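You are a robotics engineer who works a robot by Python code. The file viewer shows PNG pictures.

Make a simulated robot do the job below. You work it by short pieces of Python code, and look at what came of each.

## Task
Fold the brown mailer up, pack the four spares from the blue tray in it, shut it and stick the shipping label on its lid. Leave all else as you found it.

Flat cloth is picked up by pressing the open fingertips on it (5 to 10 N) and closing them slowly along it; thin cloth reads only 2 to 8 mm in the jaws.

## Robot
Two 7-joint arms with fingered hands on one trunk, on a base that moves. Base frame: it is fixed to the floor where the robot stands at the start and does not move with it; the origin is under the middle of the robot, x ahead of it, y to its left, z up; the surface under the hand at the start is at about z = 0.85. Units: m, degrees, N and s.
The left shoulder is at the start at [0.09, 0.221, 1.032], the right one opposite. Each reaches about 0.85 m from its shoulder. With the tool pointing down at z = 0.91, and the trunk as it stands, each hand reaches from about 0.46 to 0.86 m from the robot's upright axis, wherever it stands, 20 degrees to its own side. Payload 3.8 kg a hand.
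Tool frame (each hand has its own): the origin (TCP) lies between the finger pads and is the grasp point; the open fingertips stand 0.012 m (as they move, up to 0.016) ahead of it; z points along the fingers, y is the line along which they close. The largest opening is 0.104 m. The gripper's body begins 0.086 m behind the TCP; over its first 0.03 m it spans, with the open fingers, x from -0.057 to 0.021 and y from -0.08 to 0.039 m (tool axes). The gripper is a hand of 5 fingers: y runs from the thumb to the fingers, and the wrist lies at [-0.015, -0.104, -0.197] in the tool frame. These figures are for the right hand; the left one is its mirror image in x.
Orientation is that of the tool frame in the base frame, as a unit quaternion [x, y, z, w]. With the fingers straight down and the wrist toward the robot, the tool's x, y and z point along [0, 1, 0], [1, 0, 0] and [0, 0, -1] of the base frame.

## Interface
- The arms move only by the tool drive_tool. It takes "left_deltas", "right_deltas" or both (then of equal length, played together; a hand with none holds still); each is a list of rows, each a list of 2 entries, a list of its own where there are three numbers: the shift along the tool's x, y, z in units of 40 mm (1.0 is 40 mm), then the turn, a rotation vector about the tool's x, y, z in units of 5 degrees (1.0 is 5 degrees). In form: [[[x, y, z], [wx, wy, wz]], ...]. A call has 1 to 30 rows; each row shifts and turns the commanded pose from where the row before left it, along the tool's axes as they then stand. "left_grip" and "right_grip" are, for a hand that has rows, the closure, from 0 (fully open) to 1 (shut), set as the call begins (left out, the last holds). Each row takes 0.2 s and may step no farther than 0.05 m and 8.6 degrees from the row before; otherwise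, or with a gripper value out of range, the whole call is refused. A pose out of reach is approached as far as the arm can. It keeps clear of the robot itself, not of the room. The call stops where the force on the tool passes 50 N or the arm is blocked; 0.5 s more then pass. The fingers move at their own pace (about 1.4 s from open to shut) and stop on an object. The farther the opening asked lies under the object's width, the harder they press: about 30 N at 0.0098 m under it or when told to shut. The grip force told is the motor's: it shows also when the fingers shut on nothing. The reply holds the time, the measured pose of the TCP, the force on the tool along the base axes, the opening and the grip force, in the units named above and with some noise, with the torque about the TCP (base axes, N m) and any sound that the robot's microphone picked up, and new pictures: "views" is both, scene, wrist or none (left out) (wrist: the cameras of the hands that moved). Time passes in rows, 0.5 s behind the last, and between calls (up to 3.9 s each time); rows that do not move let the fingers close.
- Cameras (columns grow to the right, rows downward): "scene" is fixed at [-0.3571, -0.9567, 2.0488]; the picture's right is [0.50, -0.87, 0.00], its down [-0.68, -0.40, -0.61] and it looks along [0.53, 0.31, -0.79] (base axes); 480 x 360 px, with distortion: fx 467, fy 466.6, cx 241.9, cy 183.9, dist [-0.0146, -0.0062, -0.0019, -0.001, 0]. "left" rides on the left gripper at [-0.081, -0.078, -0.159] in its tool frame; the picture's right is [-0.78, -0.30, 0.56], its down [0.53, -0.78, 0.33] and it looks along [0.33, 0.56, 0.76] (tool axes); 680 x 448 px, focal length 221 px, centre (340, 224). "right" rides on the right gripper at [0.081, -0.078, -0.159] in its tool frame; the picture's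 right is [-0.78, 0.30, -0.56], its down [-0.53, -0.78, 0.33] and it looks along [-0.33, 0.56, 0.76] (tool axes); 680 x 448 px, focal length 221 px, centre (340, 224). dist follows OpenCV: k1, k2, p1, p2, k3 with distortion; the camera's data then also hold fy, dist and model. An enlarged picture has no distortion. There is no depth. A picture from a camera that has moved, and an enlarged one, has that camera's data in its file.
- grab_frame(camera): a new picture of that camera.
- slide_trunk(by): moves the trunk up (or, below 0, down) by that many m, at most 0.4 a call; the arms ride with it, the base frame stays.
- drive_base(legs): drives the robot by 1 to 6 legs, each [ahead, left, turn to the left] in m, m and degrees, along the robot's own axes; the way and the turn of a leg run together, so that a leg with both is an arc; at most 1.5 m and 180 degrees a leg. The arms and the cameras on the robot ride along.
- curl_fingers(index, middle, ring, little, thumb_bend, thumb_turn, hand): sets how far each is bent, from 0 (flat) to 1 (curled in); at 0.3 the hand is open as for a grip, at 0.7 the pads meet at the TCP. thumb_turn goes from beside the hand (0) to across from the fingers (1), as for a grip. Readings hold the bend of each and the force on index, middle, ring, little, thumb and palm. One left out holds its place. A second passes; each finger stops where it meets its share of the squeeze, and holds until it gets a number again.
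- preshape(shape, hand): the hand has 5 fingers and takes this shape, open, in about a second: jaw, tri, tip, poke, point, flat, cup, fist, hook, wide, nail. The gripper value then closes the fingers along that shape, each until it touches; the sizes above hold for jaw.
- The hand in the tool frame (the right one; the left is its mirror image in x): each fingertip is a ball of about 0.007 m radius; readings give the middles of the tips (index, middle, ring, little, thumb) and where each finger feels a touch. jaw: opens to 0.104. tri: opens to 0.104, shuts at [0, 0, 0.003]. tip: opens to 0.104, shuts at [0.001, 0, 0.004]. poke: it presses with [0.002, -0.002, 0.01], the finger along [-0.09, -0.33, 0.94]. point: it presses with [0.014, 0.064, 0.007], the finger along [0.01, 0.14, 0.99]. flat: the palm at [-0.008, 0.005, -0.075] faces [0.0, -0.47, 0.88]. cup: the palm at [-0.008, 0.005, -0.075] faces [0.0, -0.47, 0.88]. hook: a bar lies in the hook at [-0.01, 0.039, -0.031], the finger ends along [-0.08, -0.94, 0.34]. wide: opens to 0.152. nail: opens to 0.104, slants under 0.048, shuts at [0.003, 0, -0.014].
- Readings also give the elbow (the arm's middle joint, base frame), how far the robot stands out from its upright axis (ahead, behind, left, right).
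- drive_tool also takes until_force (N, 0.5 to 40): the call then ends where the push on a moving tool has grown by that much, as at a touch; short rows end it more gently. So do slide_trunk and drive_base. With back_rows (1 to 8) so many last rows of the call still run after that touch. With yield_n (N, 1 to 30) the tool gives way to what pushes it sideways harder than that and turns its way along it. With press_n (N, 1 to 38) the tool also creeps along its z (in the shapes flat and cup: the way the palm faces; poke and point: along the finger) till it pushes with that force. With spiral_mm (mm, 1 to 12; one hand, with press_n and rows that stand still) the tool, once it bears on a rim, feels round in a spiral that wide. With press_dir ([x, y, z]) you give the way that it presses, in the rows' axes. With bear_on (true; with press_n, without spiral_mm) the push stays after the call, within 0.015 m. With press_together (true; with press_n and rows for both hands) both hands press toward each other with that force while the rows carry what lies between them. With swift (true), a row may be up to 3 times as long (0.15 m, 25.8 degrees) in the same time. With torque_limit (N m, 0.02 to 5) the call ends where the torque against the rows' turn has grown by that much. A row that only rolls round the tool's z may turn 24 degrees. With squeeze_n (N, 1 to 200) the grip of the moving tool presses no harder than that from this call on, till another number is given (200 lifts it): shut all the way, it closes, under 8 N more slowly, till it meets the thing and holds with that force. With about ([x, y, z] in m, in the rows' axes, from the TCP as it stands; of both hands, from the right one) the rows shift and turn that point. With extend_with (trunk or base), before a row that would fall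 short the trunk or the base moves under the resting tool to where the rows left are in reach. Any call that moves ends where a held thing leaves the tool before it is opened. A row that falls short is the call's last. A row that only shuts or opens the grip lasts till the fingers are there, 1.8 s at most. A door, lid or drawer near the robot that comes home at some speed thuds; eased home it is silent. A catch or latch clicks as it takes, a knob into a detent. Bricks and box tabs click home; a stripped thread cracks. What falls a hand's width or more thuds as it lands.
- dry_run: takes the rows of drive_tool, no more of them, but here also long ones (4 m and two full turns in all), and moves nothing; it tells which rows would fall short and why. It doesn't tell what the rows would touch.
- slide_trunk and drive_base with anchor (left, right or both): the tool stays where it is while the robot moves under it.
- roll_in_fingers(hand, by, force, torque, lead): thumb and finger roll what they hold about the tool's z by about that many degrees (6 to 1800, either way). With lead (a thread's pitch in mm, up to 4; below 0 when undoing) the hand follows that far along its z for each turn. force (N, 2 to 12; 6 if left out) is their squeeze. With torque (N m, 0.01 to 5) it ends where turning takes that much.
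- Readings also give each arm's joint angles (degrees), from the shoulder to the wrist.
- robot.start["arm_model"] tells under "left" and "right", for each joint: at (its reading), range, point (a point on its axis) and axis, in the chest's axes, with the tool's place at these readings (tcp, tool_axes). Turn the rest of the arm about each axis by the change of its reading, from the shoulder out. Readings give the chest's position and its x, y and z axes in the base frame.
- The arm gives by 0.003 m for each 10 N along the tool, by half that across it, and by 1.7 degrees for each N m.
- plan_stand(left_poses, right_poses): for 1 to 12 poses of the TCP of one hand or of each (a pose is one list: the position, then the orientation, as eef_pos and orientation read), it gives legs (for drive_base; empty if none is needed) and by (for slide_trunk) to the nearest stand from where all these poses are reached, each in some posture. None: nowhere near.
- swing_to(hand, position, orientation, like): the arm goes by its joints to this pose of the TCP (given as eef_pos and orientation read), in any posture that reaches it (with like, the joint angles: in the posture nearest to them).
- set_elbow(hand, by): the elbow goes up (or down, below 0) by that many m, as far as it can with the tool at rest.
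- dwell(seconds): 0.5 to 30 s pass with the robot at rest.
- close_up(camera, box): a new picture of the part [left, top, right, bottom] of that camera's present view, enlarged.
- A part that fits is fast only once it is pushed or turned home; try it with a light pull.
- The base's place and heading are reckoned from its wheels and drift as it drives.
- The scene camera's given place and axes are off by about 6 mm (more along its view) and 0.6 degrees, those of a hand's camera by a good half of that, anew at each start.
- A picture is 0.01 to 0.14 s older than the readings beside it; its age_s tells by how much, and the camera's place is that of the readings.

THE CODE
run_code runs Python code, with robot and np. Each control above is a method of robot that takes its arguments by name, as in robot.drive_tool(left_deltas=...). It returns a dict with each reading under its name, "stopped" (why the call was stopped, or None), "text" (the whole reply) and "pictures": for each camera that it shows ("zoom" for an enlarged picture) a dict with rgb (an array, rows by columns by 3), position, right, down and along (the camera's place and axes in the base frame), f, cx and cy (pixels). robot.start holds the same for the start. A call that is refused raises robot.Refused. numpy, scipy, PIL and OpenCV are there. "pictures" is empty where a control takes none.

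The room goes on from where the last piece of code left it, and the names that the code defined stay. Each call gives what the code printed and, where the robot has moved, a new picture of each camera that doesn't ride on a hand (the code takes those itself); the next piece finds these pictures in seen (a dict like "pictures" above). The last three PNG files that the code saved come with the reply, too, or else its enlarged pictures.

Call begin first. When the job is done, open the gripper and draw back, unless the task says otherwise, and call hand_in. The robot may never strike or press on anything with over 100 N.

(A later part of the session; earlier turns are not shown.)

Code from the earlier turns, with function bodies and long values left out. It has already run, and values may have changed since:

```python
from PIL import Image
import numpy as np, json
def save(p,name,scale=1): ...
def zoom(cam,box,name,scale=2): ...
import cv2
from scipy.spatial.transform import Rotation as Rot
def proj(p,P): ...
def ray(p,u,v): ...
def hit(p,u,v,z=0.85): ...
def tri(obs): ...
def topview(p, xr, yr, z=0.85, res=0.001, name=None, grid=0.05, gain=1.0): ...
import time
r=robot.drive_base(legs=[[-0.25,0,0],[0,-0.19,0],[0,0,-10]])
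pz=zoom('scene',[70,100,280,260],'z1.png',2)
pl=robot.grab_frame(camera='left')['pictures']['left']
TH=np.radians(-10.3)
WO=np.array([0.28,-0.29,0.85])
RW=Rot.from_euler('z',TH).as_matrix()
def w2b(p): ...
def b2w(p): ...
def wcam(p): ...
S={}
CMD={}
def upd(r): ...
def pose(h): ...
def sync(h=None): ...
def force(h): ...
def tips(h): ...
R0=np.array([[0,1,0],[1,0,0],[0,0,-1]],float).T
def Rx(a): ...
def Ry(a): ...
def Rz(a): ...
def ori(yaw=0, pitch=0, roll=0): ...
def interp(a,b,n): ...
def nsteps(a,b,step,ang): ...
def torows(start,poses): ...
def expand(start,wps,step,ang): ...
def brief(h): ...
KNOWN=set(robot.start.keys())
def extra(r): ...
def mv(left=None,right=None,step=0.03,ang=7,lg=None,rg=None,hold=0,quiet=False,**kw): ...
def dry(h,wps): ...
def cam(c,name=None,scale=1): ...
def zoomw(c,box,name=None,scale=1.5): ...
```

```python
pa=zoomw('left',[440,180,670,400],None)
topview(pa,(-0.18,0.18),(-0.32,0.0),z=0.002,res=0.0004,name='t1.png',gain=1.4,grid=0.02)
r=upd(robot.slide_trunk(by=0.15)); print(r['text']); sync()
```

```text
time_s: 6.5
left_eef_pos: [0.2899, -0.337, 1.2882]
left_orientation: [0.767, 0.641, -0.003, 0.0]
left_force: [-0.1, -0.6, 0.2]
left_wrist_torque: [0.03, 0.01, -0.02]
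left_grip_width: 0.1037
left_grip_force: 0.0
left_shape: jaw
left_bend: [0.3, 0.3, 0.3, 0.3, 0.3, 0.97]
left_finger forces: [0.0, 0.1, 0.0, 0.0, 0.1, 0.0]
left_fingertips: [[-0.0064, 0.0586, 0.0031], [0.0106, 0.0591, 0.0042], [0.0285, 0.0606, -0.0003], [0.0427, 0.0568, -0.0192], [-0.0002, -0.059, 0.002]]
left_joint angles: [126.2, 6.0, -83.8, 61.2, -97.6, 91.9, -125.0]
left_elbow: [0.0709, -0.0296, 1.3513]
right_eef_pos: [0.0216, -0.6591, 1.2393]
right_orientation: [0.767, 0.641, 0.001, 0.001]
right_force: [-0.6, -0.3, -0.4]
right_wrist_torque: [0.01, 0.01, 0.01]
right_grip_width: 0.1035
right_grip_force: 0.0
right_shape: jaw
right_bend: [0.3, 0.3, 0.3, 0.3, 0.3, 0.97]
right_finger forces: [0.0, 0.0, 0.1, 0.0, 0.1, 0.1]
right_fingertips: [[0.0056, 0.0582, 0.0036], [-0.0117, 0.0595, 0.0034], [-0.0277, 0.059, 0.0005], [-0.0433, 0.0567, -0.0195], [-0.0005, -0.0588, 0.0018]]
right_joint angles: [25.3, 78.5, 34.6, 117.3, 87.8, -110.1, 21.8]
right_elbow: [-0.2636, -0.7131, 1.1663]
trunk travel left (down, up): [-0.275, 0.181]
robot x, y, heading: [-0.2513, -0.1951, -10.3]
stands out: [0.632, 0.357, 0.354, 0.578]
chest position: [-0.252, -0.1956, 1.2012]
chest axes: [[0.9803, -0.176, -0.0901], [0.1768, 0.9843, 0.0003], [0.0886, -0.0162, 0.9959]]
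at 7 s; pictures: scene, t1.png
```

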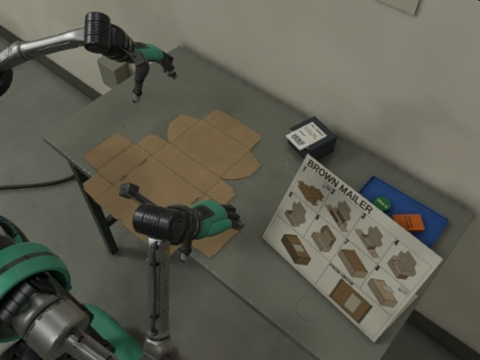

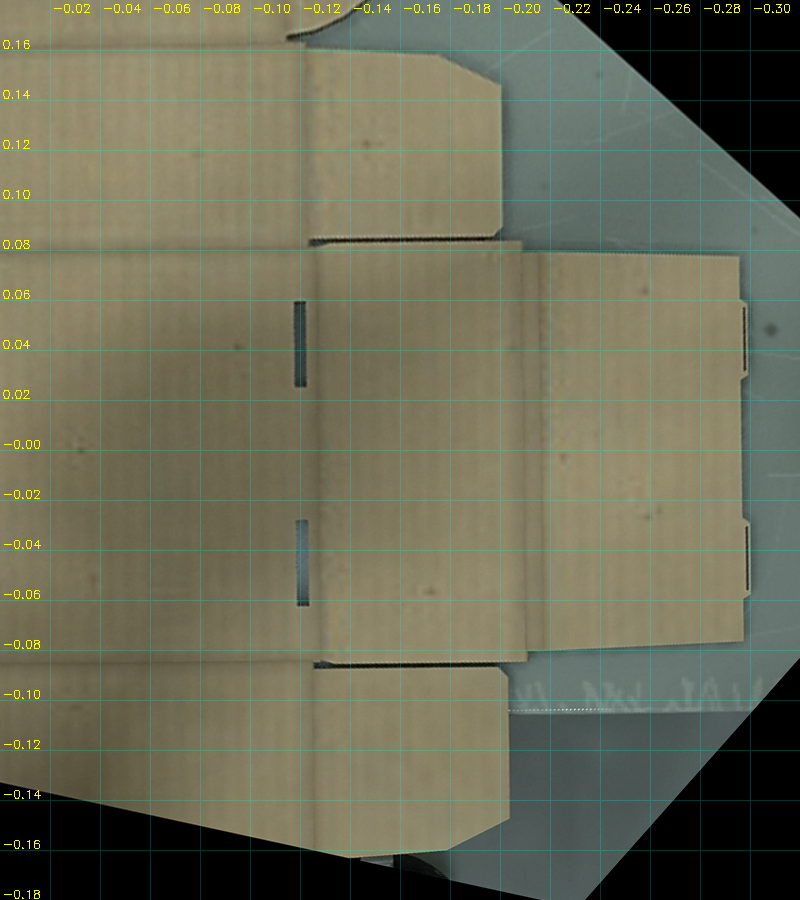

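```python
AM=robot.start['arm_model']
def chest():
    return b2w(S['chest position']), RW.T@np.array(S['chest axes']).T
def fk(h,q,ch=None):
    m=AM[h]; c,C=ch or chest(); R=np.eye(3); t=np.zeros(3); pts=[];axs=[]
    for i in range(7):
        a=np.array(m['axis'][i]);a/=np.linalg.norm(a);p=np.array(m['point'][i])
        pts.append(c+C@(R@p+t)); axs.append(C@R@a)
        Ri=Rot.from_rotvec(a*np.radians(q[i]-m['at'][i])).as_matrix()
        t=R@(p-Ri@p)+t; R=R@Ri
    T=Rot.from_matrix(np.array(m['tool_axes']).T).as_matrix()
    return c+C@(R@np.array(m['tcp'])+t), C@R@T, np.array(pts), np.array(axs)
for h in ('left','right'):
    p,R,pts,_=fk(h,S[h+'_joint angles']); print(p,pose(h)[0]); print(pts)
def handbox(h,c='scene',half=0.1,off=(0,0,-0.05)):
    p,R=pose(h); pc=cam(c); ctr=p+R@np.array(off); uv=proj(pc,ctr)[0]; s=half/((ctr-pc['position'])@pc['along'])*pc['f']
    return [uv[0]-s*4/3,uv[1]-s,uv[0]+s*4/3,uv[1]+s]
ims=[]
for sh in ['nail','point','poke','flat']:
    r=upd(robot.preshape(shape=sh,hand='right')); print(sh,S['right_bend'],S['right_fingertips'],S['right_grip_width'])
    ims.append(zoomw('scene',handbox('right',half=0.09))['rgb'])
def mosaic(ims,name,cols=2,scale=1.0,gain=1.0):
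    H=max(i.shape[0] for i in ims);W=max(i.shape[1] for i in ims);rows=(len(ims)+cols-1)//cols
    M=np.zeros((rows*H,cols*W,3),np.uint8)
    for k,i in enumerate(ims): M[(k//cols)*H:(k//cols)*H+i.shape[0],(k%cols)*W:(k%cols)*W+i.shape[1]]=np.clip(i*float(gain),0,255).astype(np.uint8)
    save({'rgb':M},name,scale)
mosaic(ims,'m.png',gain=1.5)
```

```text
[ 0.0188 -0.0456  0.4387] [ 0.0181 -0.0445  0.4382]
[[-0.5012  0.15    0.3479]
 [-0.5013  0.2191  0.3479]
 [-0.4267  0.2284  0.3928]
 [-0.2514  0.2209  0.502 ]
 [-0.1836  0.1522  0.5525]
 [-0.0851 -0.0296  0.6362]
 [-0.0522 -0.0298  0.5922]]
[-0.1885 -0.4097  0.3894] [-0.1882 -0.4094  0.3893]
[[-0.5005 -0.1542  0.3478]
 [-0.5004 -0.2232  0.3478]
 [-0.4941 -0.309   0.3314]
 [-0.4625 -0.5126  0.3169]
 [-0.402  -0.5032  0.4071]
 [-0.294  -0.4251  0.586 ]
 [-0.2606 -0.4251  0.5423]]
nail [0.3, 0.92, 0.94, 0.92, 0.3, 0.97] [[0.0006, 0.058, 0.0028], [-0.0083, -0.0036, -0.0452], [-0.0252, -0.0071, -0.0534], [-0.0371, -0.0093, -0.0567], [-0.0005, -0.0588, 0.0018]] 0.1033
point [0.28, 0.97, 0.97, 0.96, 1.0, 0.59] [[0.014, 0.0642, -0.0006], [-0.0087, -0.0081, -0.052], [-0.0244, -0.0097, -0.0577], [-0.0364, -0.0108, -0.0611], [0.0174, 0.0331, -0.0281]] 0.0002
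poke [0.64, 0.91, 0.92, 0.93, 0.0, 0.08] [[0.0008, 0.0096, 0.0051], [-0.0097, -0.0033, -0.0441], [-0.0246, -0.0072, -0.0501], [-0.0379, -0.0077, -0.0581], [0.0362, 0.0392, -0.0298]] 0.0002
flat [0.04, 0.01, 0.07, 0.13, 0.33, 0.15] [[0.0111, 0.0931, -0.0208], [-0.0104, 0.1041, -0.0168], [-0.0315, 0.0893, -0.0167], [-0.0556, 0.0681, -0.0295], [0.0428, 0.0548, -0.047]] 0.096
at 12 s; pictures: scene, m.png
```

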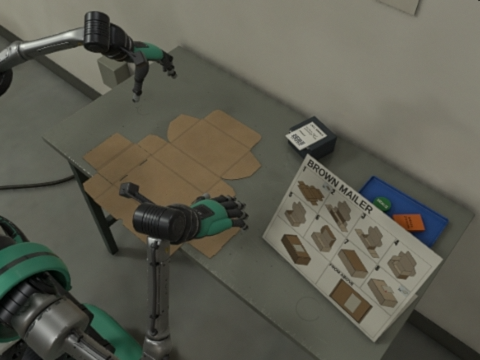

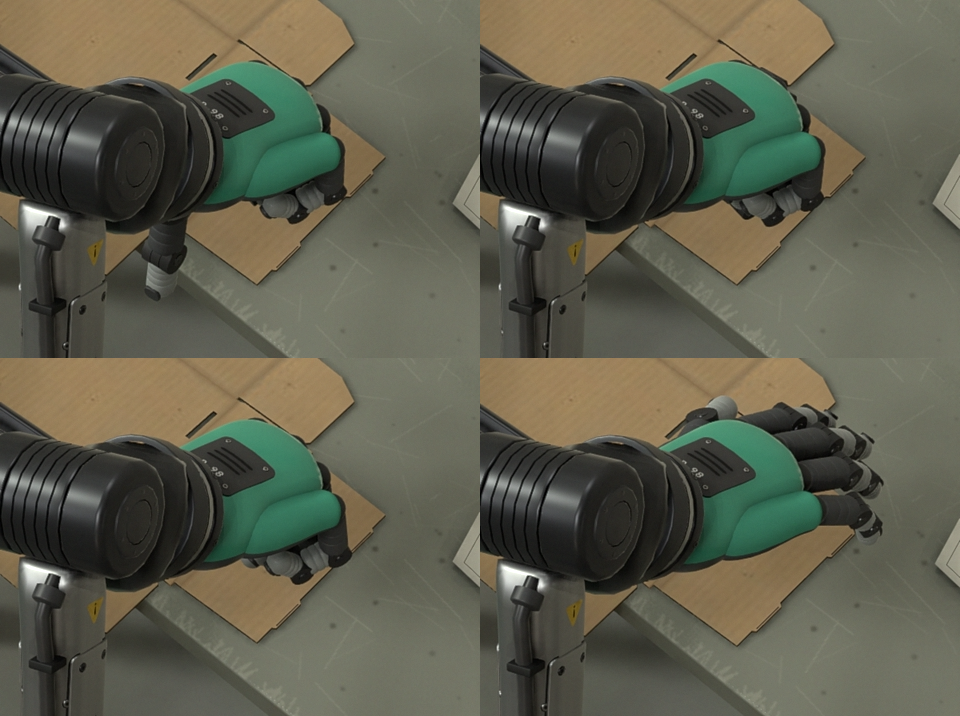

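```python
psc=cam('scene')
def frame(x=None,y=None,z=None):
    n=lambda a:np.asarray(a,float)/np.linalg.norm(a)
    if x is not None and z is not None:
        x=n(x); z=n(np.asarray(z,float)-x*np.dot(x,z)); y=np.cross(z,x)
    elif z is not None:
        z=n(z); y=n(np.asarray(y,float)-z*np.dot(y,z)); x=np.cross(y,z)
    else:
        x=n(x); y=n(np.asarray(y,float)-x*np.dot(x,y)); z=np.cross(x,y)
    return np.stack([x,y,z],1)
P=np.array([-0.03,-0.28,0.33]); xd=psc['position']-P
Rp=frame(x=xd,z=[0.7,0.7,0]); print(Rp)
dry('right',[(P,Rp)])
dry('left',[([0.0,0.2,0.35],R0)])
```

```text
[[-0.4319  0.7071  0.5599]
 [-0.4429 -0.7071  0.5513]
 [ 0.7857 -0.0099  0.6186]]
every row is in reach
right fingertips at the last pose, as now bent (base frame): [[0.233, -0.649, 1.175], [0.253, -0.648, 1.161], [0.256, -0.629, 1.145], [0.247, -0.608, 1.119], [0.178, -0.641, 1.186]]
every row is in reach
left fingertips at the last pose, as now bent (base frame): [[0.372, -0.11, 1.201], [0.376, -0.093, 1.2], [0.38, -0.077, 1.205], [0.379, -0.062, 1.224], [0.258, -0.083, 1.202]]
at 12 s; pictures: scene
```

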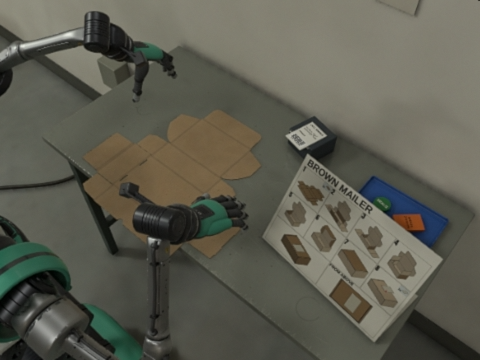

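```python
mv(left=[([0.0,0.2,0.35],R0)],right=[(P,Rp)])
def profile(h='right',half=0.085,off=(0,0.0,-0.055)):
    p,R=pose(h); pz=zoomw('scene',handbox(h,half=half,off=off))
    res=0.0005; ys=np.arange(-0.11,0.13,res); zs=np.arange(-0.15,0.04,res)
    Z,Y=np.meshgrid(zs,ys,indexing='ij'); Q=p+np.stack([0*Y.ravel(),Y.ravel(),Z.ravel()],-1)@R.T
    uv=proj(pz,Q+SOFF).reshape(Y.shape+(2,)).astype(np.float32); im=cv2.remap(pz['rgb'],uv[...,0],uv[...,1],cv2.INTER_CUBIC)
    im=np.clip(im*1.8,0,255).astype(np.uint8); ov=im.copy()
    for y in np.arange(-0.1,0.13,0.02): c=int(round((y+0.11)/res)); cv2.line(ov,(c,0),(c,999),(0,255,255) if abs(y)>1e-6 else (255,0,0),1)
    for z in np.arange(-0.14,0.04,0.02): c=int(round((z+0.15)/res)); cv2.line(ov,(0,c),(999,c),(0,255,255) if abs(z)>1e-6 else (255,0,0),1)
    im=cv2.addWeighted(im,0.75,ov,0.25,0)
    for t in S[h+'_fingertips']:
        cv2.circle(im,(int((t[1]+0.11)/res),int((t[2]+0.15)/res)),2,(255,0,0),-1)
    return im
SOFF=np.array([0.008,0.013,0.0])
ims=[]
for sh,g in [('jaw',0),('jaw',1),('nail',0.6),('nail',1),('point',None),('poke',None)]:
    upd(robot.preshape(shape=sh,hand='right'))
    if g is not None: mv(right=[CMD['right']],rg=g,hold=3,quiet=True)
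    print(sh,g,S['right_bend'],S['right_fingertips'],S['right_grip_width'])
    ims.append(profile(half=0.125))
mosaic(ims,'m.png',cols=3)
```

```text
>> left joints allow a turn about the tool's z of: [30.0, -110.0]
   >> right joints allow a turn about the tool's z of: [0.0, 0.0]
L p [0.0022 0.1997 0.3518] err [ 2.2 -0.3  1.8] 0.5deg F [0.1 0.4 0. ] w 0.1037 gf 0.1 ff [0.0, 0.0, 0.1, 0.0, 0.0, 0.0] q [117, 52, -84, 100, -100, 85, -133]
R p [-0.03   -0.2796  0.3321] err [0.  0.4 2.1] 0.3deg F [ 0.5 -0.4 -0.4] w 0.0960 gf 0.0 ff [0.1, 0.1, 0.1, 0.0, 0.0, 0.1] q [0, 2, 15, 125, 90, -12, 38]
   >> left_mean force: [0.27, 0.25, -0.22]
   >> right_mean force: [0.17, 0.25, 0.24]
   >> right joints allow a turn about the tool's z of: [0.0, 0.0]
jaw 0 [0.31, 0.3, 0.3, 0.31, 0.35, 0.97] [[0.0059, 0.0578, 0.0026], [-0.0115, 0.0589, 0.0042], [-0.028, 0.06, -0.0004], [-0.0428, 0.0568, -0.0198], [-0.0007, -0.0593, 0.0008]] 0.0944
   >> left_mean force: [0.13, -0.05, -0.05]
   >> right_mean force: [0.0, -0.04, 0.18]
   >> right joints allow a turn about the tool's z of: [0.0, 0.0]
jaw 1 [0.7, 0.71, 0.71, 0.32, 0.73, 1.0] [[0.006, 0.0039, 0.0038], [-0.0092, 0.0022, 0.0027], [-0.0268, 0.0036, -0.0002], [-0.0428, 0.0565, -0.0193], [0.0, -0.0042, 0.002]] 0.0
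   >> left_mean force: [0.2, -0.1, -0.01]
   >> right_mean force: [0.09, 0.14, 0.03]
   >> right joints allow a turn about the tool's z of: [0.0, 0.0]
nail 0.6 [0.63, 0.93, 0.95, 0.96, 0.41, 1.0] [[0.001, 0.028, -0.0139], [-0.0093, -0.0038, -0.0472], [-0.0247, -0.0072, -0.0543], [-0.0371, -0.0077, -0.0622], [-0.0001, -0.0293, -0.0153]] 0.0423
   >> left_mean force: [0.11, 0.08, 0.04]
   >> right_mean force: [-0.1, 0.07, 0.02]
   >> right joints allow a turn about the tool's z of: [0.0, 0.0]
nail 1 [0.77, 0.96, 0.98, 0.99, 0.51, 1.0] [[0.0048, 0.0027, -0.0141], [-0.0087, -0.0038, -0.0517], [-0.0251, -0.0072, -0.059], [-0.0362, -0.0083, -0.0654], [0.0023, -0.0067, -0.0149]] 0.0
point None [0.27, 0.97, 0.97, 0.96, 0.97, 0.59] [[0.014, 0.0649, -0.001], [-0.0103, -0.0079, -0.0526], [-0.0252, -0.0115, -0.058], [-0.0357, -0.0107, -0.0608], [0.0191, 0.0331, -0.0264]] 0.0
poke None [0.69, 0.92, 0.92, 0.93, 1.0, 0.94] [[0.0013, 0.0044, 0.0032], [-0.0085, -0.0031, -0.0467], [-0.0257, -0.0072, -0.0501], [-0.0373, -0.0081, -0.0572], [0.0114, 0.0012, -0.0383]] 0.0
at 38 s; pictures: scene, m.png
```

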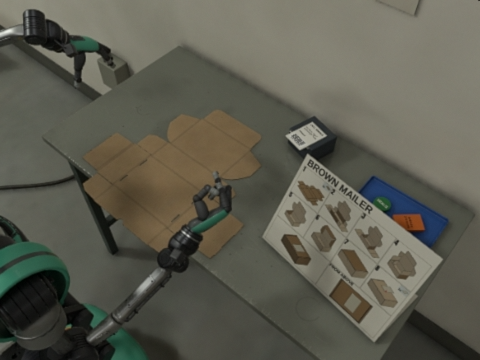

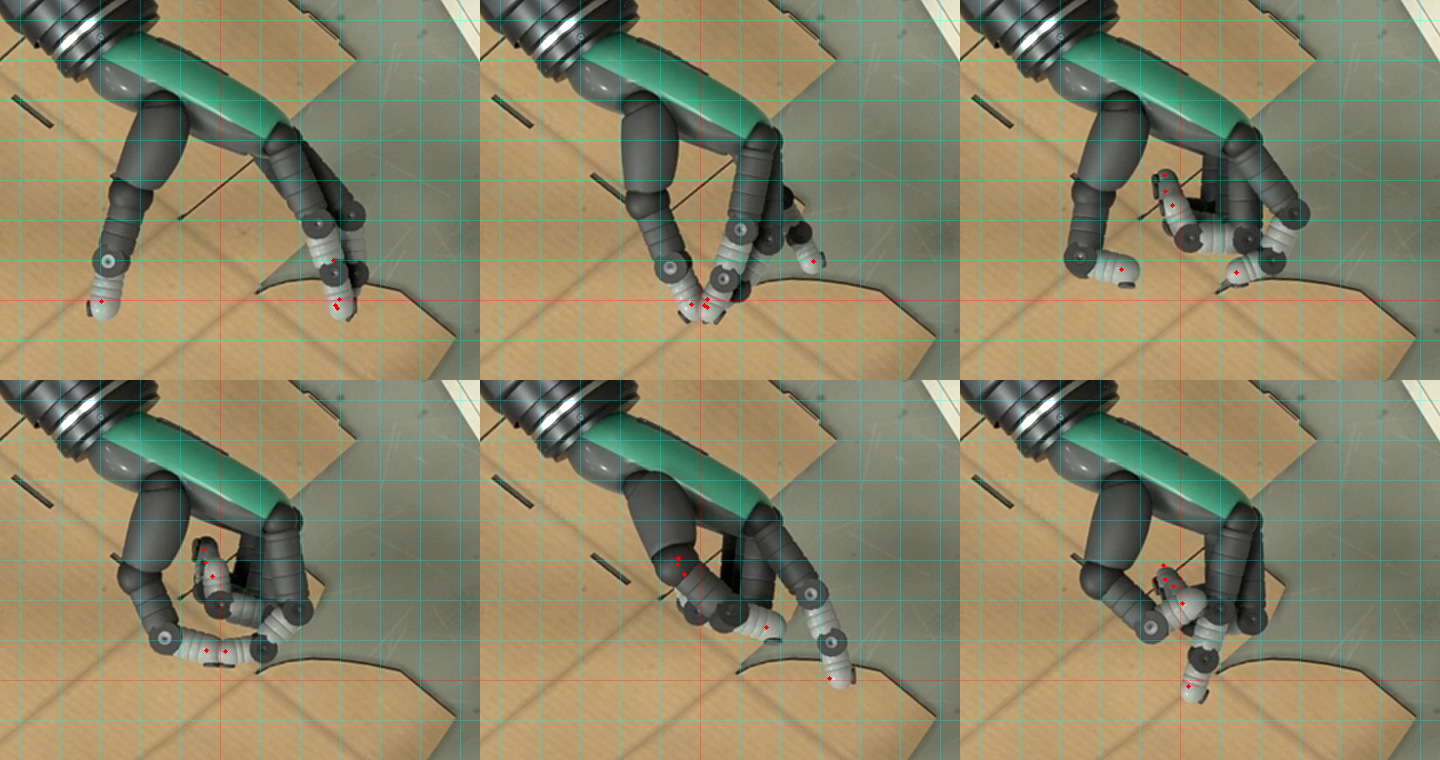

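```python
def extra(r):
    for line in r['text'].split('\n'):
        k=line.split(':')[0]
        if k not in KNOWN and line.strip() and 'joints allow' not in k and 'mean force' not in k: print('   >>',line)
def shape(h,s,g=None):
    upd(robot.preshape(shape=s,hand=h))
    if g is not None: mv(**{h:[CMD[h]],h[0]+'g':g},hold=2,quiet=True)
def mforce(t=1.0):
    r=upd(robot.dwell(seconds=t)); o={}
    for h in ('left','right'):
        o[h]=np.round(np.asarray(r.get(h+'_mean force',r[h+'_force']))@RW,2)
    return o
shape('right','point')
RL=ori(yaw=-60)
dry('left',[([0.02,0.05,0.1],RL),([0.02,0.05,0.015],RL)])
Rr=ori(yaw=10,pitch=60)
PT=np.array([0.014,0.0645,-0.001])
def at(tip,R,off): return (np.asarray(tip,float)-R@off,R)
dry('right',[at([-0.22,-0.1,0.15],Rr,PT),at([-0.2,-0.05,-0.02],Rr,PT),at([-0.145,-0.05,-0.02],Rr,PT),at([-0.085,-0.05,0.06],Rr,PT)])
```

```text
left hand would fall short: row 2, 3 (row 2: joint 7 at its end (1 is at the shoulder); short by 0.069 m and 15.0 degrees; another posture of the arm reaches the last pose; with extend_with the robot looks for a place from which the rows are in reach)
left fingertips at the last pose, as now bent (base frame): [[0.324, -0.3, 0.865], [0.34, -0.295, 0.864], [0.356, -0.29, 0.869], [0.369, -0.283, 0.888], [0.29, -0.188, 0.867]]
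right hand would fall short: row 3, 4, 5, 6 (row 3: joint 4 at its end (1 is at the shoulder); short by 0.12 m and 39.0 degrees; another posture of the arm reaches the last pose; with extend_with the robot looks for a place from which the rows are in reach)
right fingertips at the last pose, as now bent (base frame): [[0.185, -0.322, 0.914], [0.103, -0.346, 0.877], [0.098, -0.36, 0.875], [0.094, -0.373, 0.877], [0.147, -0.318, 0.897]]
at 40 s; pictures: scene
```

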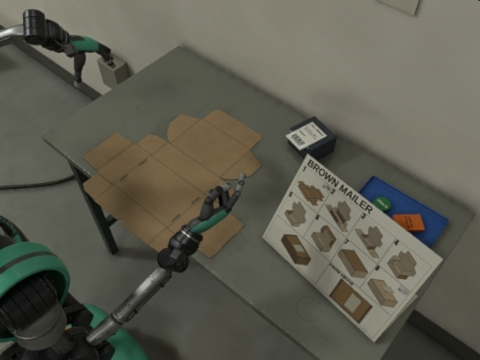

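```python
def rod(a,t):
    K=np.array([[0,-a[2],a[1]],[a[2],0,-a[0]],[-a[1],a[0],0]]); return np.eye(3)+np.sin(t)*K+(1-np.cos(t))*(K@K)
MM={}
for h in AM:
    m=AM[h]; ax=np.array(m['axis']); ax/=np.linalg.norm(ax,axis=1)[:,None]
    MM[h]=dict(ax=ax,pt=np.array(m['point']),at=np.array(m['at']),rng=np.array(m['range']),tcp=np.array(m['tcp']),T=Rot.from_matrix(np.array(m['tool_axes']).T).as_matrix())
def fk(h,q,ch=None):
    m=MM[h]; c,C=ch or chest(); R=C.copy(); t=c.copy(); pts=np.zeros((7,3));axs=np.zeros((7,3)); d=np.radians(np.asarray(q)-m['at'])
    for i in range(7):
        a=m['ax'][i];p=m['pt'][i]; pts[i]=R@p+t; axs[i]=R@a
        Ri=rod(a,d[i]); t=R@(p-Ri@p)+t; R=R@Ri
    return R@m['tcp']+t, R@m['T'], pts, axs
def rlog(R):
    c=np.clip((np.trace(R)-1)/2,-1,1); t=np.arccos(c); v=np.array([R[2,1]-R[1,2],R[0,2]-R[2,0],R[1,0]-R[0,1]])/2
    s=np.linalg.norm(v); return v*(t/s) if s>1e-8 else v
def ik(h,ps,q0,ch=None,it=60,center=0.3):
    ch=ch or chest(); m=MM[h]; q=np.array(q0,float); lo,hi=m['rng'][:,0],m['rng'][:,1]
    for k in range(it):
        p,R,pts,axs=fk(h,q,ch); e=np.r_[ps[0]-p,0.3*rlog(ps[1]@R.T)]
        J=np.vstack([np.cross(axs,p-pts).T,0.3*axs.T])
        Jp=J.T@np.linalg.inv(J@J.T+1e-4*np.eye(6)); dq=Jp@e
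        if center and k<it-8:
            g=np.exp(-(q-lo)/15)-np.exp(-(hi-q)/15); dq+=(np.eye(7)-Jp@J)@g*center
        n=np.abs(dq).max(); dq*=min(1,0.35/(n+1e-9)); q=np.clip(q+np.degrees(dq),lo,hi)
    p,R,pts,_=fk(h,q,ch); e=np.linalg.norm(np.r_[ps[0]-p,0.3*rlog(ps[1]@R.T)])
    return q,e,min((q-lo).min(),(hi-q).min()),pts
def iks(h,ps,n=16,ch=None,show=True):
    rs=np.random.RandomState(0); m=MM[h]; out=[]
    for i in range(n):
        q0=S[h+'_joint angles'] if i==0 else rs.uniform(m['rng'][:,0]*0.8,m['rng'][:,1]*0.8)
        q,e,mg,pts=ik(h,ps,q0,ch)
        if e<0.002 and not any(np.abs(q-o[0]).max()<20 for o in out): out.append((q,mg,pts))
    out.sort(key=lambda o:-o[1])
    if show:
        for q,mg,pts in out: print(' ',h[0],np.round(q).astype(int),'marg %.0f'%mg,'elbow',np.round(pts[3],2),'wrist',np.round(pts[5],2))
        if not out: print('  none')
    return out
t0=time.time()
for yaw in (0,-30,-60,-90):
    print('yaw',yaw); iks('left',(np.array([0.02,0.05,0.015]),ori(yaw=yaw)))
for yaw,pitch in ((10,60),(45,60),(70,60),(45,40)):
    print(yaw,pitch); iks('right',at([-0.2,-0.05,-0.02],ori(yaw,pitch),PT))
print(time.time()-t0)
```

```text
yaw 0
  l [ 54  26 -62  94  23 -77  57] marg 38 elbow [-0.29  0.32  0.18] wrist [-0.08  0.07  0.21]
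  l [ 38  13 -39  94   7 -83  39] marg 32 elbow [-0.33  0.27  0.12] wrist [-0.08  0.06  0.21]
  l [  90   29 -106   94 -135   61  -98] marg 29 elbow [-0.24  0.34  0.32] wrist [-0.08  0.07  0.21]
  l [  25  -12  -16   94  164   81 -165] marg 0 elbow [-0.38  0.15  0.09] wrist [-0.08  0.06  0.21]
yaw -30
  l [ 53  30 -57  92  42 -63  21] marg 52 elbow [-0.3   0.35  0.18] wrist [-0.06  0.11  0.21]
  l [ 39  18 -36  92  30 -72   7] marg 41 elbow [-0.33  0.29  0.13] wrist [-0.06  0.11  0.21]
  l [  88   35 -104   92 -122   42 -137] marg 35 elbow [-0.25  0.37  0.31] wrist [-0.06  0.12  0.21]
yaw -60
  l [ 51  26 -48  82  63 -65 -25] marg 49 elbow [-0.29  0.33  0.18] wrist [-0.02  0.15  0.21]
  l [  43   17  -32   81 -128   75  149] marg 23 elbow [-0.31  0.29  0.14] wrist [-0.02  0.15  0.21]
  l [  98   31 -118   81  -67   29  156] marg 16 elbow [-0.24  0.35  0.35] wrist [-0.02  0.15  0.21]
yaw -90
  l [  87   26 -102   63  -53   54  111] marg 45 elbow [-0.23  0.32  0.31] wrist [0.03 0.15 0.21]
  l [ 61  21 -53  63  84 -75 -62] marg 40 elbow [-0.26  0.3   0.21] wrist [0.03 0.16 0.21]
10 60
  r [-24  29 -44 103  54  53 -48] marg 41 elbow [-0.61 -0.34  0.11] wrist [-0.45 -0.12 -0.07]
  r [ -12   37  -61  103 -111  -64  125] marg 41 elbow [-0.56 -0.38  0.11] wrist [-0.45 -0.12 -0.07]
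  r [-38  10 -23 103  19  41 -25] marg 28 elbow [-0.68 -0.26  0.12] wrist [-0.45 -0.12 -0.07]
  r [ -45  -21   -1  103  141  -46 -164] marg 2 elbow [-0.69 -0.12  0.15] wrist [-0.45 -0.12 -0.07]
45 60
  r [-12  48 -44 100  24  42  -1] marg 44 elbow [-0.54 -0.42  0.14] wrist [-0.36 -0.25 -0.07]
  r [-25  31 -20 100 -14  40  26] marg 41 elbow [-0.61 -0.36  0.12] wrist [-0.36 -0.25 -0.07]
  r [-29  17  -8 100 -38  46  43] marg 37 elbow [-0.64 -0.31  0.1 ] wrist [-0.36 -0.25 -0.07]
  r [ -30    7    0  100  127  -53 -128] marg 30 elbow [-0.64 -0.26  0.1 ] wrist [-0.36 -0.25 -0.07]
  r [  34   57 -103  100 -115  -60  154] marg 18 elbow [-0.42 -0.45  0.19] wrist [-0.36 -0.25 -0.07]
  r [  60   48 -137  100   82   76  -30] marg 10 elbow [-0.34 -0.42  0.21] wrist [-0.36 -0.25 -0.07]
70 60
  r [  7  49 -50  87  -5  54  35] marg 57 elbow [-0.48 -0.43  0.14] wrist [-0.26 -0.3  -0.07]
  r [-11  25 -12  87 -48  65  61] marg 48 elbow [-0.55 -0.34  0.09] wrist [-0.26 -0.3  -0.07]
  r [ -12   18   -4   87  122  -71 -115] marg 41 elbow [-0.56 -0.31  0.08] wrist [-0.26 -0.3  -0.07]
  r [  47   55 -107   88   36   60    9] marg 40 elbow [-0.38 -0.44  0.2 ] wrist [-0.26 -0.3  -0.07]
  r [  38   56  -94   87 -152  -58 -166] marg 6 elbow [-0.4  -0.45  0.19] wrist [-0.26 -0.3  -0.07]
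45 40
  r [-24  54 -29 120  28  11  -3] marg 24 elbow [-0.57 -0.45  0.18] wrist [-0.36 -0.25  0.02]
  r [  16   70  -77  121 -100  -29  138] marg 23 elbow [-0.47 -0.49  0.23] wrist [-0.36 -0.25  0.02]
  r [-37  23  -6 121 102 -28 -95] marg 23 elbow [-0.66 -0.33  0.13] wrist [-0.36 -0.25  0.02]
  r [-37  24  -6 121 -77  27  85] marg 23 elbow [-0.66 -0.34  0.13] wrist [-0.36 -0.25  0.02]
4.5195090770721436
at 40 s; pictures: none, as the robot has not moved
```

```python
def swing(h,ps,like=None):
    a=dict(hand=h,position=list(map(float,w2b(ps[0]))),orientation=list(map(float,Rot.from_matrix(RW@ps[1]).as_quat())))
    if like is not None: a['like']=list(map(float,like))
    r=upd(robot.swing_to(**a)); extra(r); CMD[h]=(np.asarray(ps[0],float),ps[1])
    if r['stopped']: print('STOPPED',r['stopped']); sync(h)
    brief(h)
RL=ori(yaw=-45)
ps=(np.array([0.0,0.15,0.25]),RL); q,e,mg,_=ik('left',ps,[53,30,-57,92,42,-63,21]); print(q,e,mg)
swing('left',ps,q)
Rr=ori(20,55)
ps=at([-0.15,-0.2,0.25],Rr,PT); q,e,mg,_=ik('right',ps,[-12,48,-44,100,24,42,-1]); print(q,e,mg)
swing('right',ps,q)
dry('left',[([0.02,0.05,0.1],RL),([0.02,0.05,0.015],RL)])
dry('right',[at([-0.2,-0.1,0.15],Rr,PT),at([-0.2,-0.05,-0.02],Rr,PT),at([-0.145,-0.05,-0.02],Rr,PT),at([-0.085,-0.05,0.06],Rr,PT)])
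```

```text
[ 84.5767  50.6981 -60.8534  98.47    86.0172 -74.6806   0.2388] 2.237726045655905e-16 40.31944504493475
L p [0.0006 0.1493 0.2498] err [ 0.6 -0.7 -0.2] 0.4deg F [0.7 0.2 0. ] w 0.1038 gf 0.0 ff [0.0, 0.0, 0.0, 0.0, 0.1, 0.0] q [82, 50, -58, 98, 85, -76, 0]
[-65.7483  35.4646  36.5077 144.      32.2057   3.3689  13.5182] 0.12603474445706267 0.0
Traceback (most recent call last):
  File "code15", line 13, in <module>
    swing('right',ps,q)
    ~~~~~^^^^^^^^^^^^^^
  File "code15", line 5, in swing
    r=upd(robot.swing_to(**a)); extra(r); CMD[h]=(np.asarray(ps[0],float),ps[1])
          ~~~~~~~~~~~~~~^^^^^
Refused: it found no way there; nothing moved
at 45 s; pictures: scene
```

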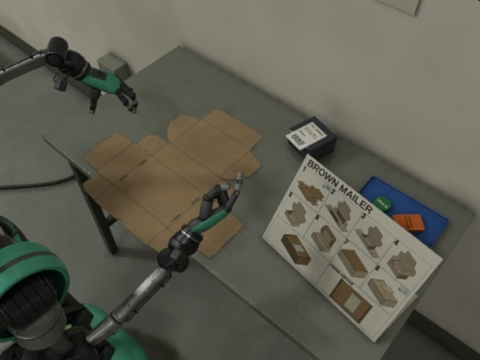

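```python
def dry(h,wps,start=None):
    rows=torows(CMD[h],expand(CMD[h],wps,0.08,15))
    if len(rows)>30: rows=torows(CMD[h],expand(CMD[h],wps,0.3,40))
    r=robot.dry_run(**{h+'_deltas':rows}); t=r['text'].split('\n')[0]; print(h,len(rows),t); return t.startswith('every')
Rr=ori(25,55)
dry('left',[([0.02,0.05,0.1],RL),([0.02,0.05,0.015],RL)])
dry('right',[at([-0.08,-0.15,0.13],Rr,PT),at([-0.19,-0.08,0.04],Rr,PT),at([-0.19,-0.05,-0.02],Rr,PT),at([-0.145,-0.05,-0.02],Rr,PT),at([-0.085,-0.05,0.06],Rr,PT),at([-0.05,-0.05,0.05],Rr,PT)])
```

```text
left 5 every row is in reach
right 15 every row is in reach
at 45 s; pictures: scene
```

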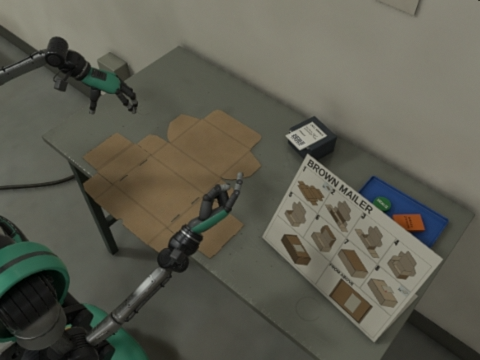

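```python
mv(left=[([0.02,0.05,0.1],RL),([0.02,0.05,0.035],RL)],right=[at([-0.08,-0.15,0.13],Rr,PT),at([-0.19,-0.08,0.06],Rr,PT)])
print(mforce())
mv(left=[([0.02,0.05,0.0],RL)],step=0.003,until_force=4)
print(mforce()); print(tips('left')); print(tips('right'))
cam('right','r.png'); cam('left','l.png')
```

```text
L p [0.0191 0.0499 0.0333] err [-0.9 -0.1 -1.7] 0.3deg F [-0.4  0.6 -0.2] w 0.1038 gf 0.2 ff [0.0, 0.1, 0.0, 0.1, 0.0, 0.0] q [67, 36, -72, 90, 64, -54, 6]
R p [-0.2216 -0.1092  0.0095] err [-4.8 -1.2  2.9] 0.5deg F [-0.7  0.3 -0.1] w 0.0960 gf 0.0 ff [0.1, 0.1, 0.0, 0.1, 0.0, 0.0] q [-50, 3, -2, 128, 129, -28, -132]
{'left': array([ 0.15, -0.29, -0.24]), 'right': array([-0.07, -0.06,  0.1 ])}
   >> left_touch: [-, [0.0077, 0.0623, 0.0123], -, -, -]
   >> stopped in row 10 (left hand): the force on the tool changed by as much as was asked; the commanded pose now lies on the row's line, as far along as the tool got
STOPPED stopped in row 10 (left hand): the force on the tool changed by as much as was asked; the commanded pose now lies on the row's line, as far along as the tool got
L p [0.0191 0.0509 0.0132] err [-0.9  0.9 13.2] 0.3deg F [ 0.2 -0.8  1.4] w 0.1037 gf 0.1 ff [0.0, 0.7, 0.1, 0.0, 0.0, 0.1] q [65, 35, -72, 88, 62, -52, 5]
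{'left': array([-0.38,  0.59,  1.11]), 'right': array([-0.07, -0.03,  0.  ])}
[[ 0.056   0.0048  0.0102]
 [ 0.0684  0.0164  0.0092]
 [ 0.0822  0.028   0.0137]
 [ 0.0895  0.0407  0.0326]
 [-0.0225  0.0925  0.0111]]
[[-0.1943 -0.0822  0.0605]
 [-0.2636 -0.1398  0.0371]
 [-0.2634 -0.1557  0.0368]
 [-0.2609 -0.1682  0.0406]
 [-0.2333 -0.0951  0.0507]]
at 54 s; pictures: scene, r.png, l.png
```

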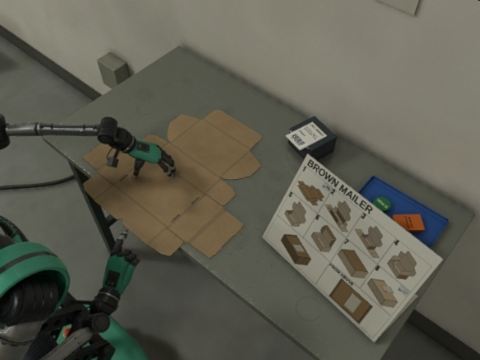

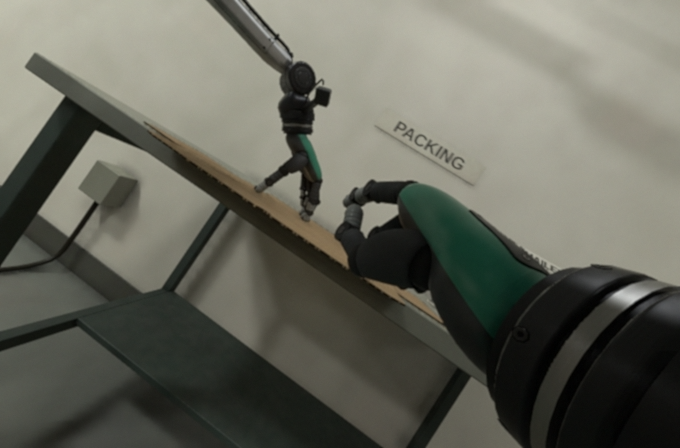

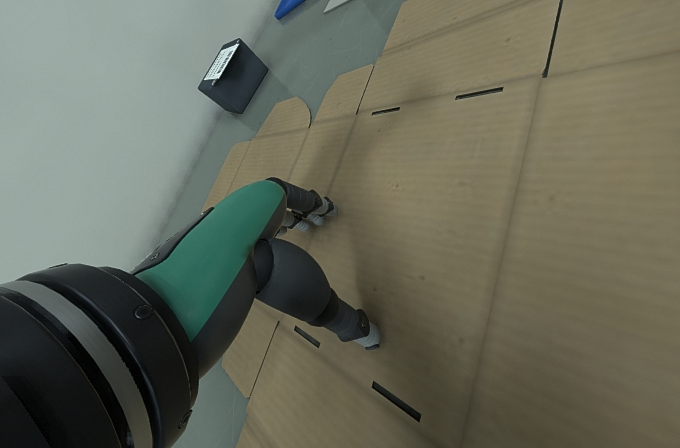

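```python
def settle(h,tol=0.0012):
    tgt=CMD[h]; p,R=pose(h)
    if np.linalg.norm(p-tgt[0])>tol or np.degrees(Rot.from_matrix(R.T@tgt[1]).magnitude())>0.7:
        sync(h); mv(**{h:[tgt]},quiet=True)
def go(left=None,right=None,**kw):
    q=kw.pop('quiet',False); r=mv(left,right,quiet=True,**kw)
    for h,w in (('left',left),('right',right)):
        if w is not None:
            if not r['stopped']: settle(h)
            if not q: brief(h)
    return r
p=CMD['left'][0].copy(); p[2]-=0.003
mv(left=[p],step=0.002); print(mforce())
go(right=[at([-0.19,-0.05,-0.025],Rr,PT)])
mv(right=[at([-0.145,-0.05,-0.022],Rr,PT)],step=0.015); print(mforce())
def fw(a,v=-0.05,L=0.06,o=0.010,H=(-0.0845,0.001)):
    a=np.radians(a); return np.array([H[0]-L*np.cos(a)-o*np.sin(a),v,H[1]+L*np.sin(a)-o*np.cos(a)])
for a0,a1 in ((0,20),(20,45),(45,70),(70,90)):
    mv(right=[at(fw(a),Rr,PT) for a in np.arange(a0+5,a1+1,5)]); print(a1,mforce(),S.get('right_touch'))
zoomw('scene',[70,100,280,260],'z1.png'); cam('left','l.png')
```

```text
>> left_touch: [-, [0.0097, 0.0614, 0.01], -, -, -]
L p [0.0192 0.0494 0.0129] err [ 0.1 -1.5  2.7] 0.4deg F [-0.6  1.5  5.2] w 0.1037 gf 0.1 ff [0.0, 4.7, 0.1, 0.0, 0.1, 0.0] q [64, 35, -72, 88, 62, -51, 5]
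{'left': array([-1.06,  1.31,  5.  ]), 'right': array([-0.15, -0.18, -0.14])}
   >> left_touch: [-, [0.0099, 0.0613, 0.0118], -, -, -]
   >> left_touch: [-, [0.0089, 0.0618, 0.0113], -, -, -]
R p [-0.2179 -0.078  -0.0783] err [-1.  -0.   0.1] 0.4deg F [-0.2  1.1  0.7] w 0.0960 gf 0.0 ff [0.0, 0.0, 0.0, 0.0, 0.0, 0.1] q [-40, -2, -5, 108, 138, -35, -147]
   >> left_touch: [-, [0.0084, 0.0622, 0.0121], -, -, -]
R p [-0.1738 -0.0797 -0.0763] err [-1.9 -1.7 -0.9] 0.4deg F [-0.7  0.4 -0.2] w 0.0960 gf 0.1 ff [0.0, 0.1, 0.0, 0.1, 0.0, 0.0] q [-33, 1, -6, 106, 138, -30, -144]
{'left': array([-1.02,  0.53,  5.29]), 'right': array([0.21, 0.19, 0.18])}
   >> left_touch: [-, [0.0062, 0.062, 0.0117], -, -, [0.0004, -0.06, 0.0066]]
   >> right_touch: [[0.0116, 0.0639, -0.0253], -, -, -, -]
R p [-0.1727 -0.0789 -0.0425] err [-1.5 -1.  -1.2] 0.3deg F [-1.9 -0.6 -2.3] w 0.0002 gf 0.0 ff [2.7, 0.0, 0.0, 0.0, 0.0, 0.1] q [-35, 3, -8, 114, 135, -24, -140]
20 {'left': array([ 0.94, -0.62,  6.75]), 'right': array([-0.5 ,  0.14, -2.4 ])} [[0.0127, 0.0664, -0.0262], None, None, None, None]
   >> left_touch: [-, [0.0071, 0.0638, 0.0106], -, -, [-0.0035, -0.0647, 0.008]]
   >> right_touch: [[0.0128, 0.0666, -0.0165], -, -, -, -]
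R p [-0.1637 -0.0805 -0.0177] err [-2.9 -2.5 -0.6] 0.2deg F [-2.4 -1.8 -4.4] w 0.0960 gf 0.1 ff [4.6, 0.0, 0.1, 0.0, 0.0, 0.1] q [-35, 7, -9, 118, 135, -19, -137]
45 {'left': array([ 0.64,  1.28, 11.03]), 'right': array([-1.95, -1.76, -4.2 ])} [[0.0112, 0.0674, -0.0188], None, None, None, None]
   >> left_touch: [-, [0.0067, 0.0607, 0.0108], -, -, [-0.0028, -0.0643, 0.0081]]
   >> right_touch: [[0.0104, 0.0655, 0.0056], -, -, -, -]
R p [-0.1437 -0.0802 -0.0005] err [-2.4 -2.2 -1.1] 0.3deg F [-4.9 -2.2 -4.4] w 0.0960 gf 0.1 ff [6.6, 0.1, 0.0, 0.0, 0.0, 0.1] q [-31, 10, -11, 120, 134, -14, -133]
70 {'left': array([ 3.06,  1.29, 13.67]), 'right': array([-3.55, -2.03, -5.4 ])} [[0.0103, 0.0683, 0.0045], None, None, None, None]
   >> left_touch: [-, [0.0064, 0.0628, 0.0105], -, -, [-0.0057, -0.0602, 0.0081]]
   >> right_touch: [[0.0129, 0.0739, 0.0035], -, -, -, -]
R p [-0.1217 -0.0797  0.0073] err [-0.3 -1.8 -0.3] 0.3deg F [-2.2 -1.  -1.9] w 0.0000 gf 0.1 ff [4.1, 0.1, 0.0, 0.0, 0.0, 0.1] q [-27, 13, -13, 119, 134, -10, -130]
90 {'left': array([ 1.57, -0.43,  5.24]), 'right': array([-2.05, -0.5 , -1.43])} [[0.0106, 0.0694, 0.0041], None, None, None, None]
at 72 s; pictures: scene, z1.png, l.png
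```

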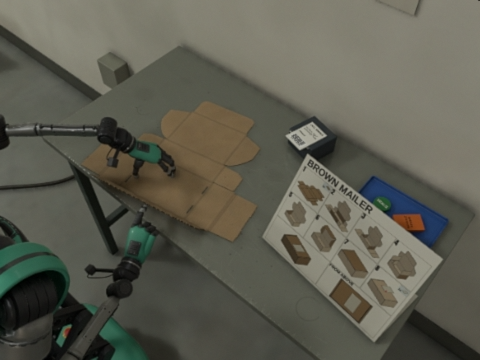

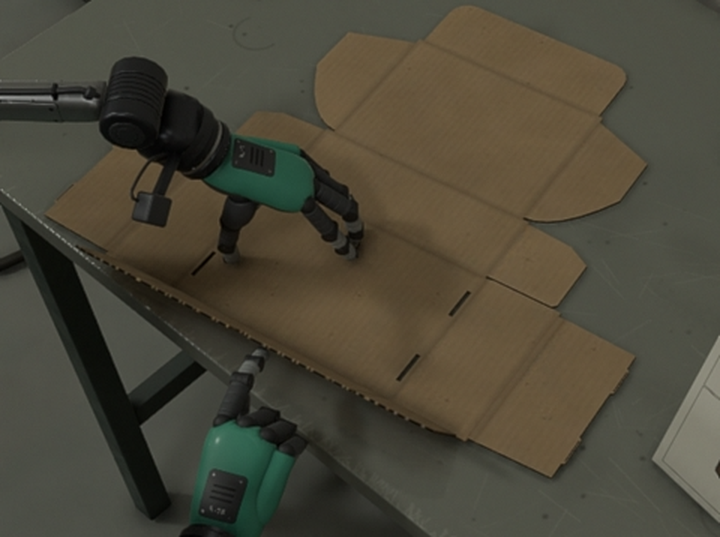

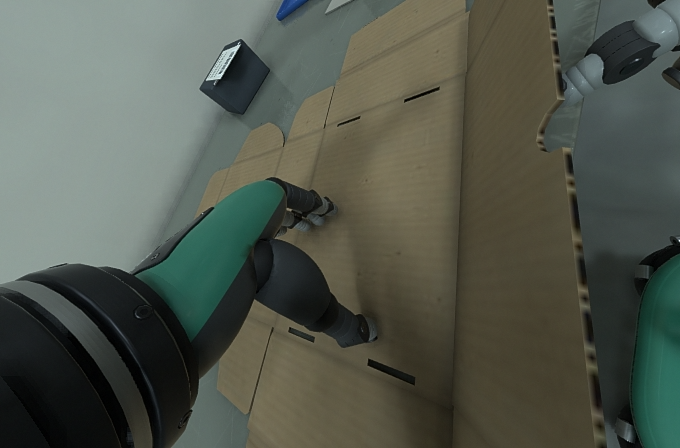

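```python
A_,B_=0.0825,0.1275; ZT=0.0
def T4(R=np.eye(3),t=(0,0,0)):
    M=np.eye(4);M[:3,:3]=R;M[:3,3]=t;return M
def hinge(pt,out,a):
    # frame of a child panel: x = outward along the panel, z = inner face normal, y = along the crease
    x=np.array([out[0],out[1],0.]);z=np.array([0,0,1.]);y=np.cross(z,x)
    return T4(np.stack([x,y,z],1)@Ry(-a),(pt[0],pt[1],0))
BOX=dict(x=-0.002,y=0.0,z=0.0,yaw=0.7,tx=0,ty=0,F=0,K=0,FL=0,FR=0,KL=0,KR=0,L=0,R=0,L1=0,L2=0,R1=0,R2=0,lid=0,dL=0,dR=0,tuck=0)
def frames(b):
    f={}; f['base']=T4(Rz(b['yaw'])@Rx(b['tx'])@Ry(b['ty']),(b['x'],b['y'],b['z']))
    f['F']=f['base']@hinge((-A_,0),(-1,0),b['F']); f['K']=f['base']@hinge((A_,0),(1,0),b['K'])
    f['FL']=f['F']@hinge((0,-0.1240),(0,-1),b['FL']); f['FR']=f['F']@hinge((0,0.1240),(0,1),b['FR'])
    f['KL']=f['K']@hinge((0,0.1235),(0,1),b['KL']); f['KR']=f['K']@hinge((0,-0.1235),(0,-1),b['KR'])
    for s,g in (('L',1),('R',-1)):
        f[s]=f['base']@hinge((0,g*B_),(0,g),b[s]); f[s+'1']=f[s]@hinge((0.082,0),(1,0),b[s+'1']); f[s+'2']=f[s+'1']@hinge((0.0075,0),(1,0),b[s+'2'])
    f['lid']=f['K']@hinge((0.082,0),(1,0),b['lid']); f['tuck']=f['lid']@hinge((0.162,0),(1,0),b['tuck'])
    f['dL']=f['lid']@hinge((0,0.115),(0,1),b['dL']); f['dR']=f['lid']@hinge((0,-0.115),(0,-1),b['dR'])
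    return f
ear=np.array([(0,0.003),(0.075,0.003),(0.078,0.007),(0.078,0.064),(0.053,0.076),(0,0.079)])
dust=np.array([(0,0.003),(0.015,0.005),(0.035,0.017),(0.055,0.04),(0.072,0.072),(0.072,0.13),(0,0.155)])
inner=np.array([(0,-0.08),(0.079,-0.077),(0.079,-0.06),(0.082,-0.058),(0.082,-0.03),(0.079,-0.028),(0.079,0.028),(0.082,0.03),(0.082,0.058),(0.079,0.06),(0.079,0.077),(0,0.08)])
rect=lambda x0,x1,w:np.array([(x0,-w),(x1,-w),(x1,w),(x0,w)])
POLY=dict(base=rect(-A_,A_,B_),F=rect(0,0.081,0.124),K=rect(0,0.082,0.1235),FL=ear*[1,1],FR=ear*[1,-1],KL=ear*[1,-1],KR=ear*[1,1],L=rect(0,0.082,0.084),R=rect(0,0.082,0.084),L1=rect(0,0.0075,0.08),R1=rect(0,0.0075,0.08),L2=inner,R2=inner,lid=rect(0,0.162,0.115),tuck=np.array([(0,-0.108),(0.06,-0.108),(0.071,-0.103),(0.076,-0.09),(0.076,0.09),(0.071,0.103),(0.06,0.108),(0,0.108)]),dL=dust*[1,-1],dR=dust*[1,1])
def P3(f,n,x,y,z=0): return (f[n]@np.array([x,y,z,1.]))[:3]
def polys(b):
    f=frames(b); o={n:np.array([P3(f,n,x,y) for x,y in POLY[n]]) for n in POLY}
    for i,(su,sv) in enumerate(((1,1),(1,-1),(-1,1),(-1,-1))):
        o['s%d'%i]=np.array([P3(f,'base',su*x,sv*y) for x,y in ((0.027,0.118),(0.061,0.118),(0.061,0.123),(0.027,0.123))])
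    return o
def overlay(p,b=None,name=None,scale=1.5,gain=1.3,only=None,pts=()):
    b=b or BOX; im=cv2.resize(np.clip(p['rgb']*float(gain),0,255).astype(np.uint8),None,fx=scale,fy=scale,interpolation=cv2.INTER_CUBIC); ov=im.copy()
    for n,Q in polys(b).items():
        if only and n not in only: continue
        Q=np.vstack([Q,Q[:1]]); Q=np.vstack([np.linspace(Q[i],Q[i+1],8) for i in range(len(Q)-1)])
        ok=(Q-p['position'])@p['along']>0.02; uv=((proj(p,Q)+0.5)*scale-0.5)
        for i in range(len(Q)-1):
            if ok[i] and ok[i+1] and np.abs(uv[i:i+2]).max()<5000: cv2.line(ov,tuple(np.round(uv[i]*4).astype(int).tolist()),tuple(np.round(uv[i+1]*4).astype(int).tolist()),(0,255,255),1,cv2.LINE_AA,2)
    im=cv2.addWeighted(im,0.45,ov,0.55,0)
    for X in pts:
        uv=(proj(p,X)[0]+0.5)*scale-0.5; cv2.circle(im,(int(uv[0]),int(uv[1])),3,(255,0,0),-1)
    if name: Image.fromarray(im).save(name)
    return im
from scipy.optimize import least_squares
def fitbox(obs,free,b=None,apply=True):
    # obs: (cam, panel, x, y, u, v)
    b=dict(b or BOX); sc=np.array([0.001 if k in 'xyz' else 1 for k in free])
    def res(x):
        c=dict(b); c.update({k:b[k]+v for k,v in zip(free,x*sc)}); f=frames(c)
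        return np.concatenate([proj(p,P3(f,n,xx,yy,0.001))[0]-[u,v] for p,n,xx,yy,u,v in obs])
    s=least_squares(res,np.zeros(len(free))); b.update({k:b[k]+v for k,v in zip(free,s.x*sc)})
    print({k:round(float(b[k]),4) for k in free},'res',np.round(s.fun,1))
    if apply: BOX.update(b)
    return b
# calibrate the scene camera on the flat blank as the left camera saw it
pz0=wcam(pz)
obs=[('base',A_,B_,375,246),('base',-A_,B_,203,377),('base',A_,-B_,616,420),('base',-A_,-B_,446,571),('L2',0.079,-0.077,222,147),('L2',0.079,0.077,67,257),('R2',0.079,0.077,789,557),('lid',0.162,0.115,601,84),('lid',0.162,-0.115,820,221),('lid',0,0.115,459,189),('lid',0,-0.115,685,346)]
f=frames(BOX); X=np.array([P3(f,n,x,y,0.001) for n,x,y,_,_ in obs]); U=np.array([[(u+0.5)/2-0.5,(v+0.5)/2-0.5] for *_,u,v in obs])
def adj(p,x):
    q=dict(p); Rm=Rot.from_rotvec(np.radians(x[:3])).as_matrix(); q['position']=p['position']+x[3:6]
    for k in ('right','down','along'): q[k]=Rm@p[k]
    return q
s=least_squares(lambda x:np.r_[(proj(adj(pz0,x),X)-U).ravel()/0.7,x[:3]/0.6,x[3:]/0.008],np.zeros(6)); SC=s.x; print(SC,np.round(s.fun*0.7,1))
overlay(adj(pz0,SC),name='o1.png',scale=2)
```

```text
[-0.4533 -0.0035  0.8631 -0.0021 -0.0204  0.0075] [-1.5  0.1  0.5 -0.5 -0.1  1.   1.6 -0.2 -0.1 -0.8 -1.1 -0.1  0.7 -0.1  1.5 -0.7  0.3 -0.4  0.9  2.4 -2.6 -0.6 -0.5 -0.   1.  -0.2 -1.8  0.7]
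at 72 s; pictures: o1.png
```

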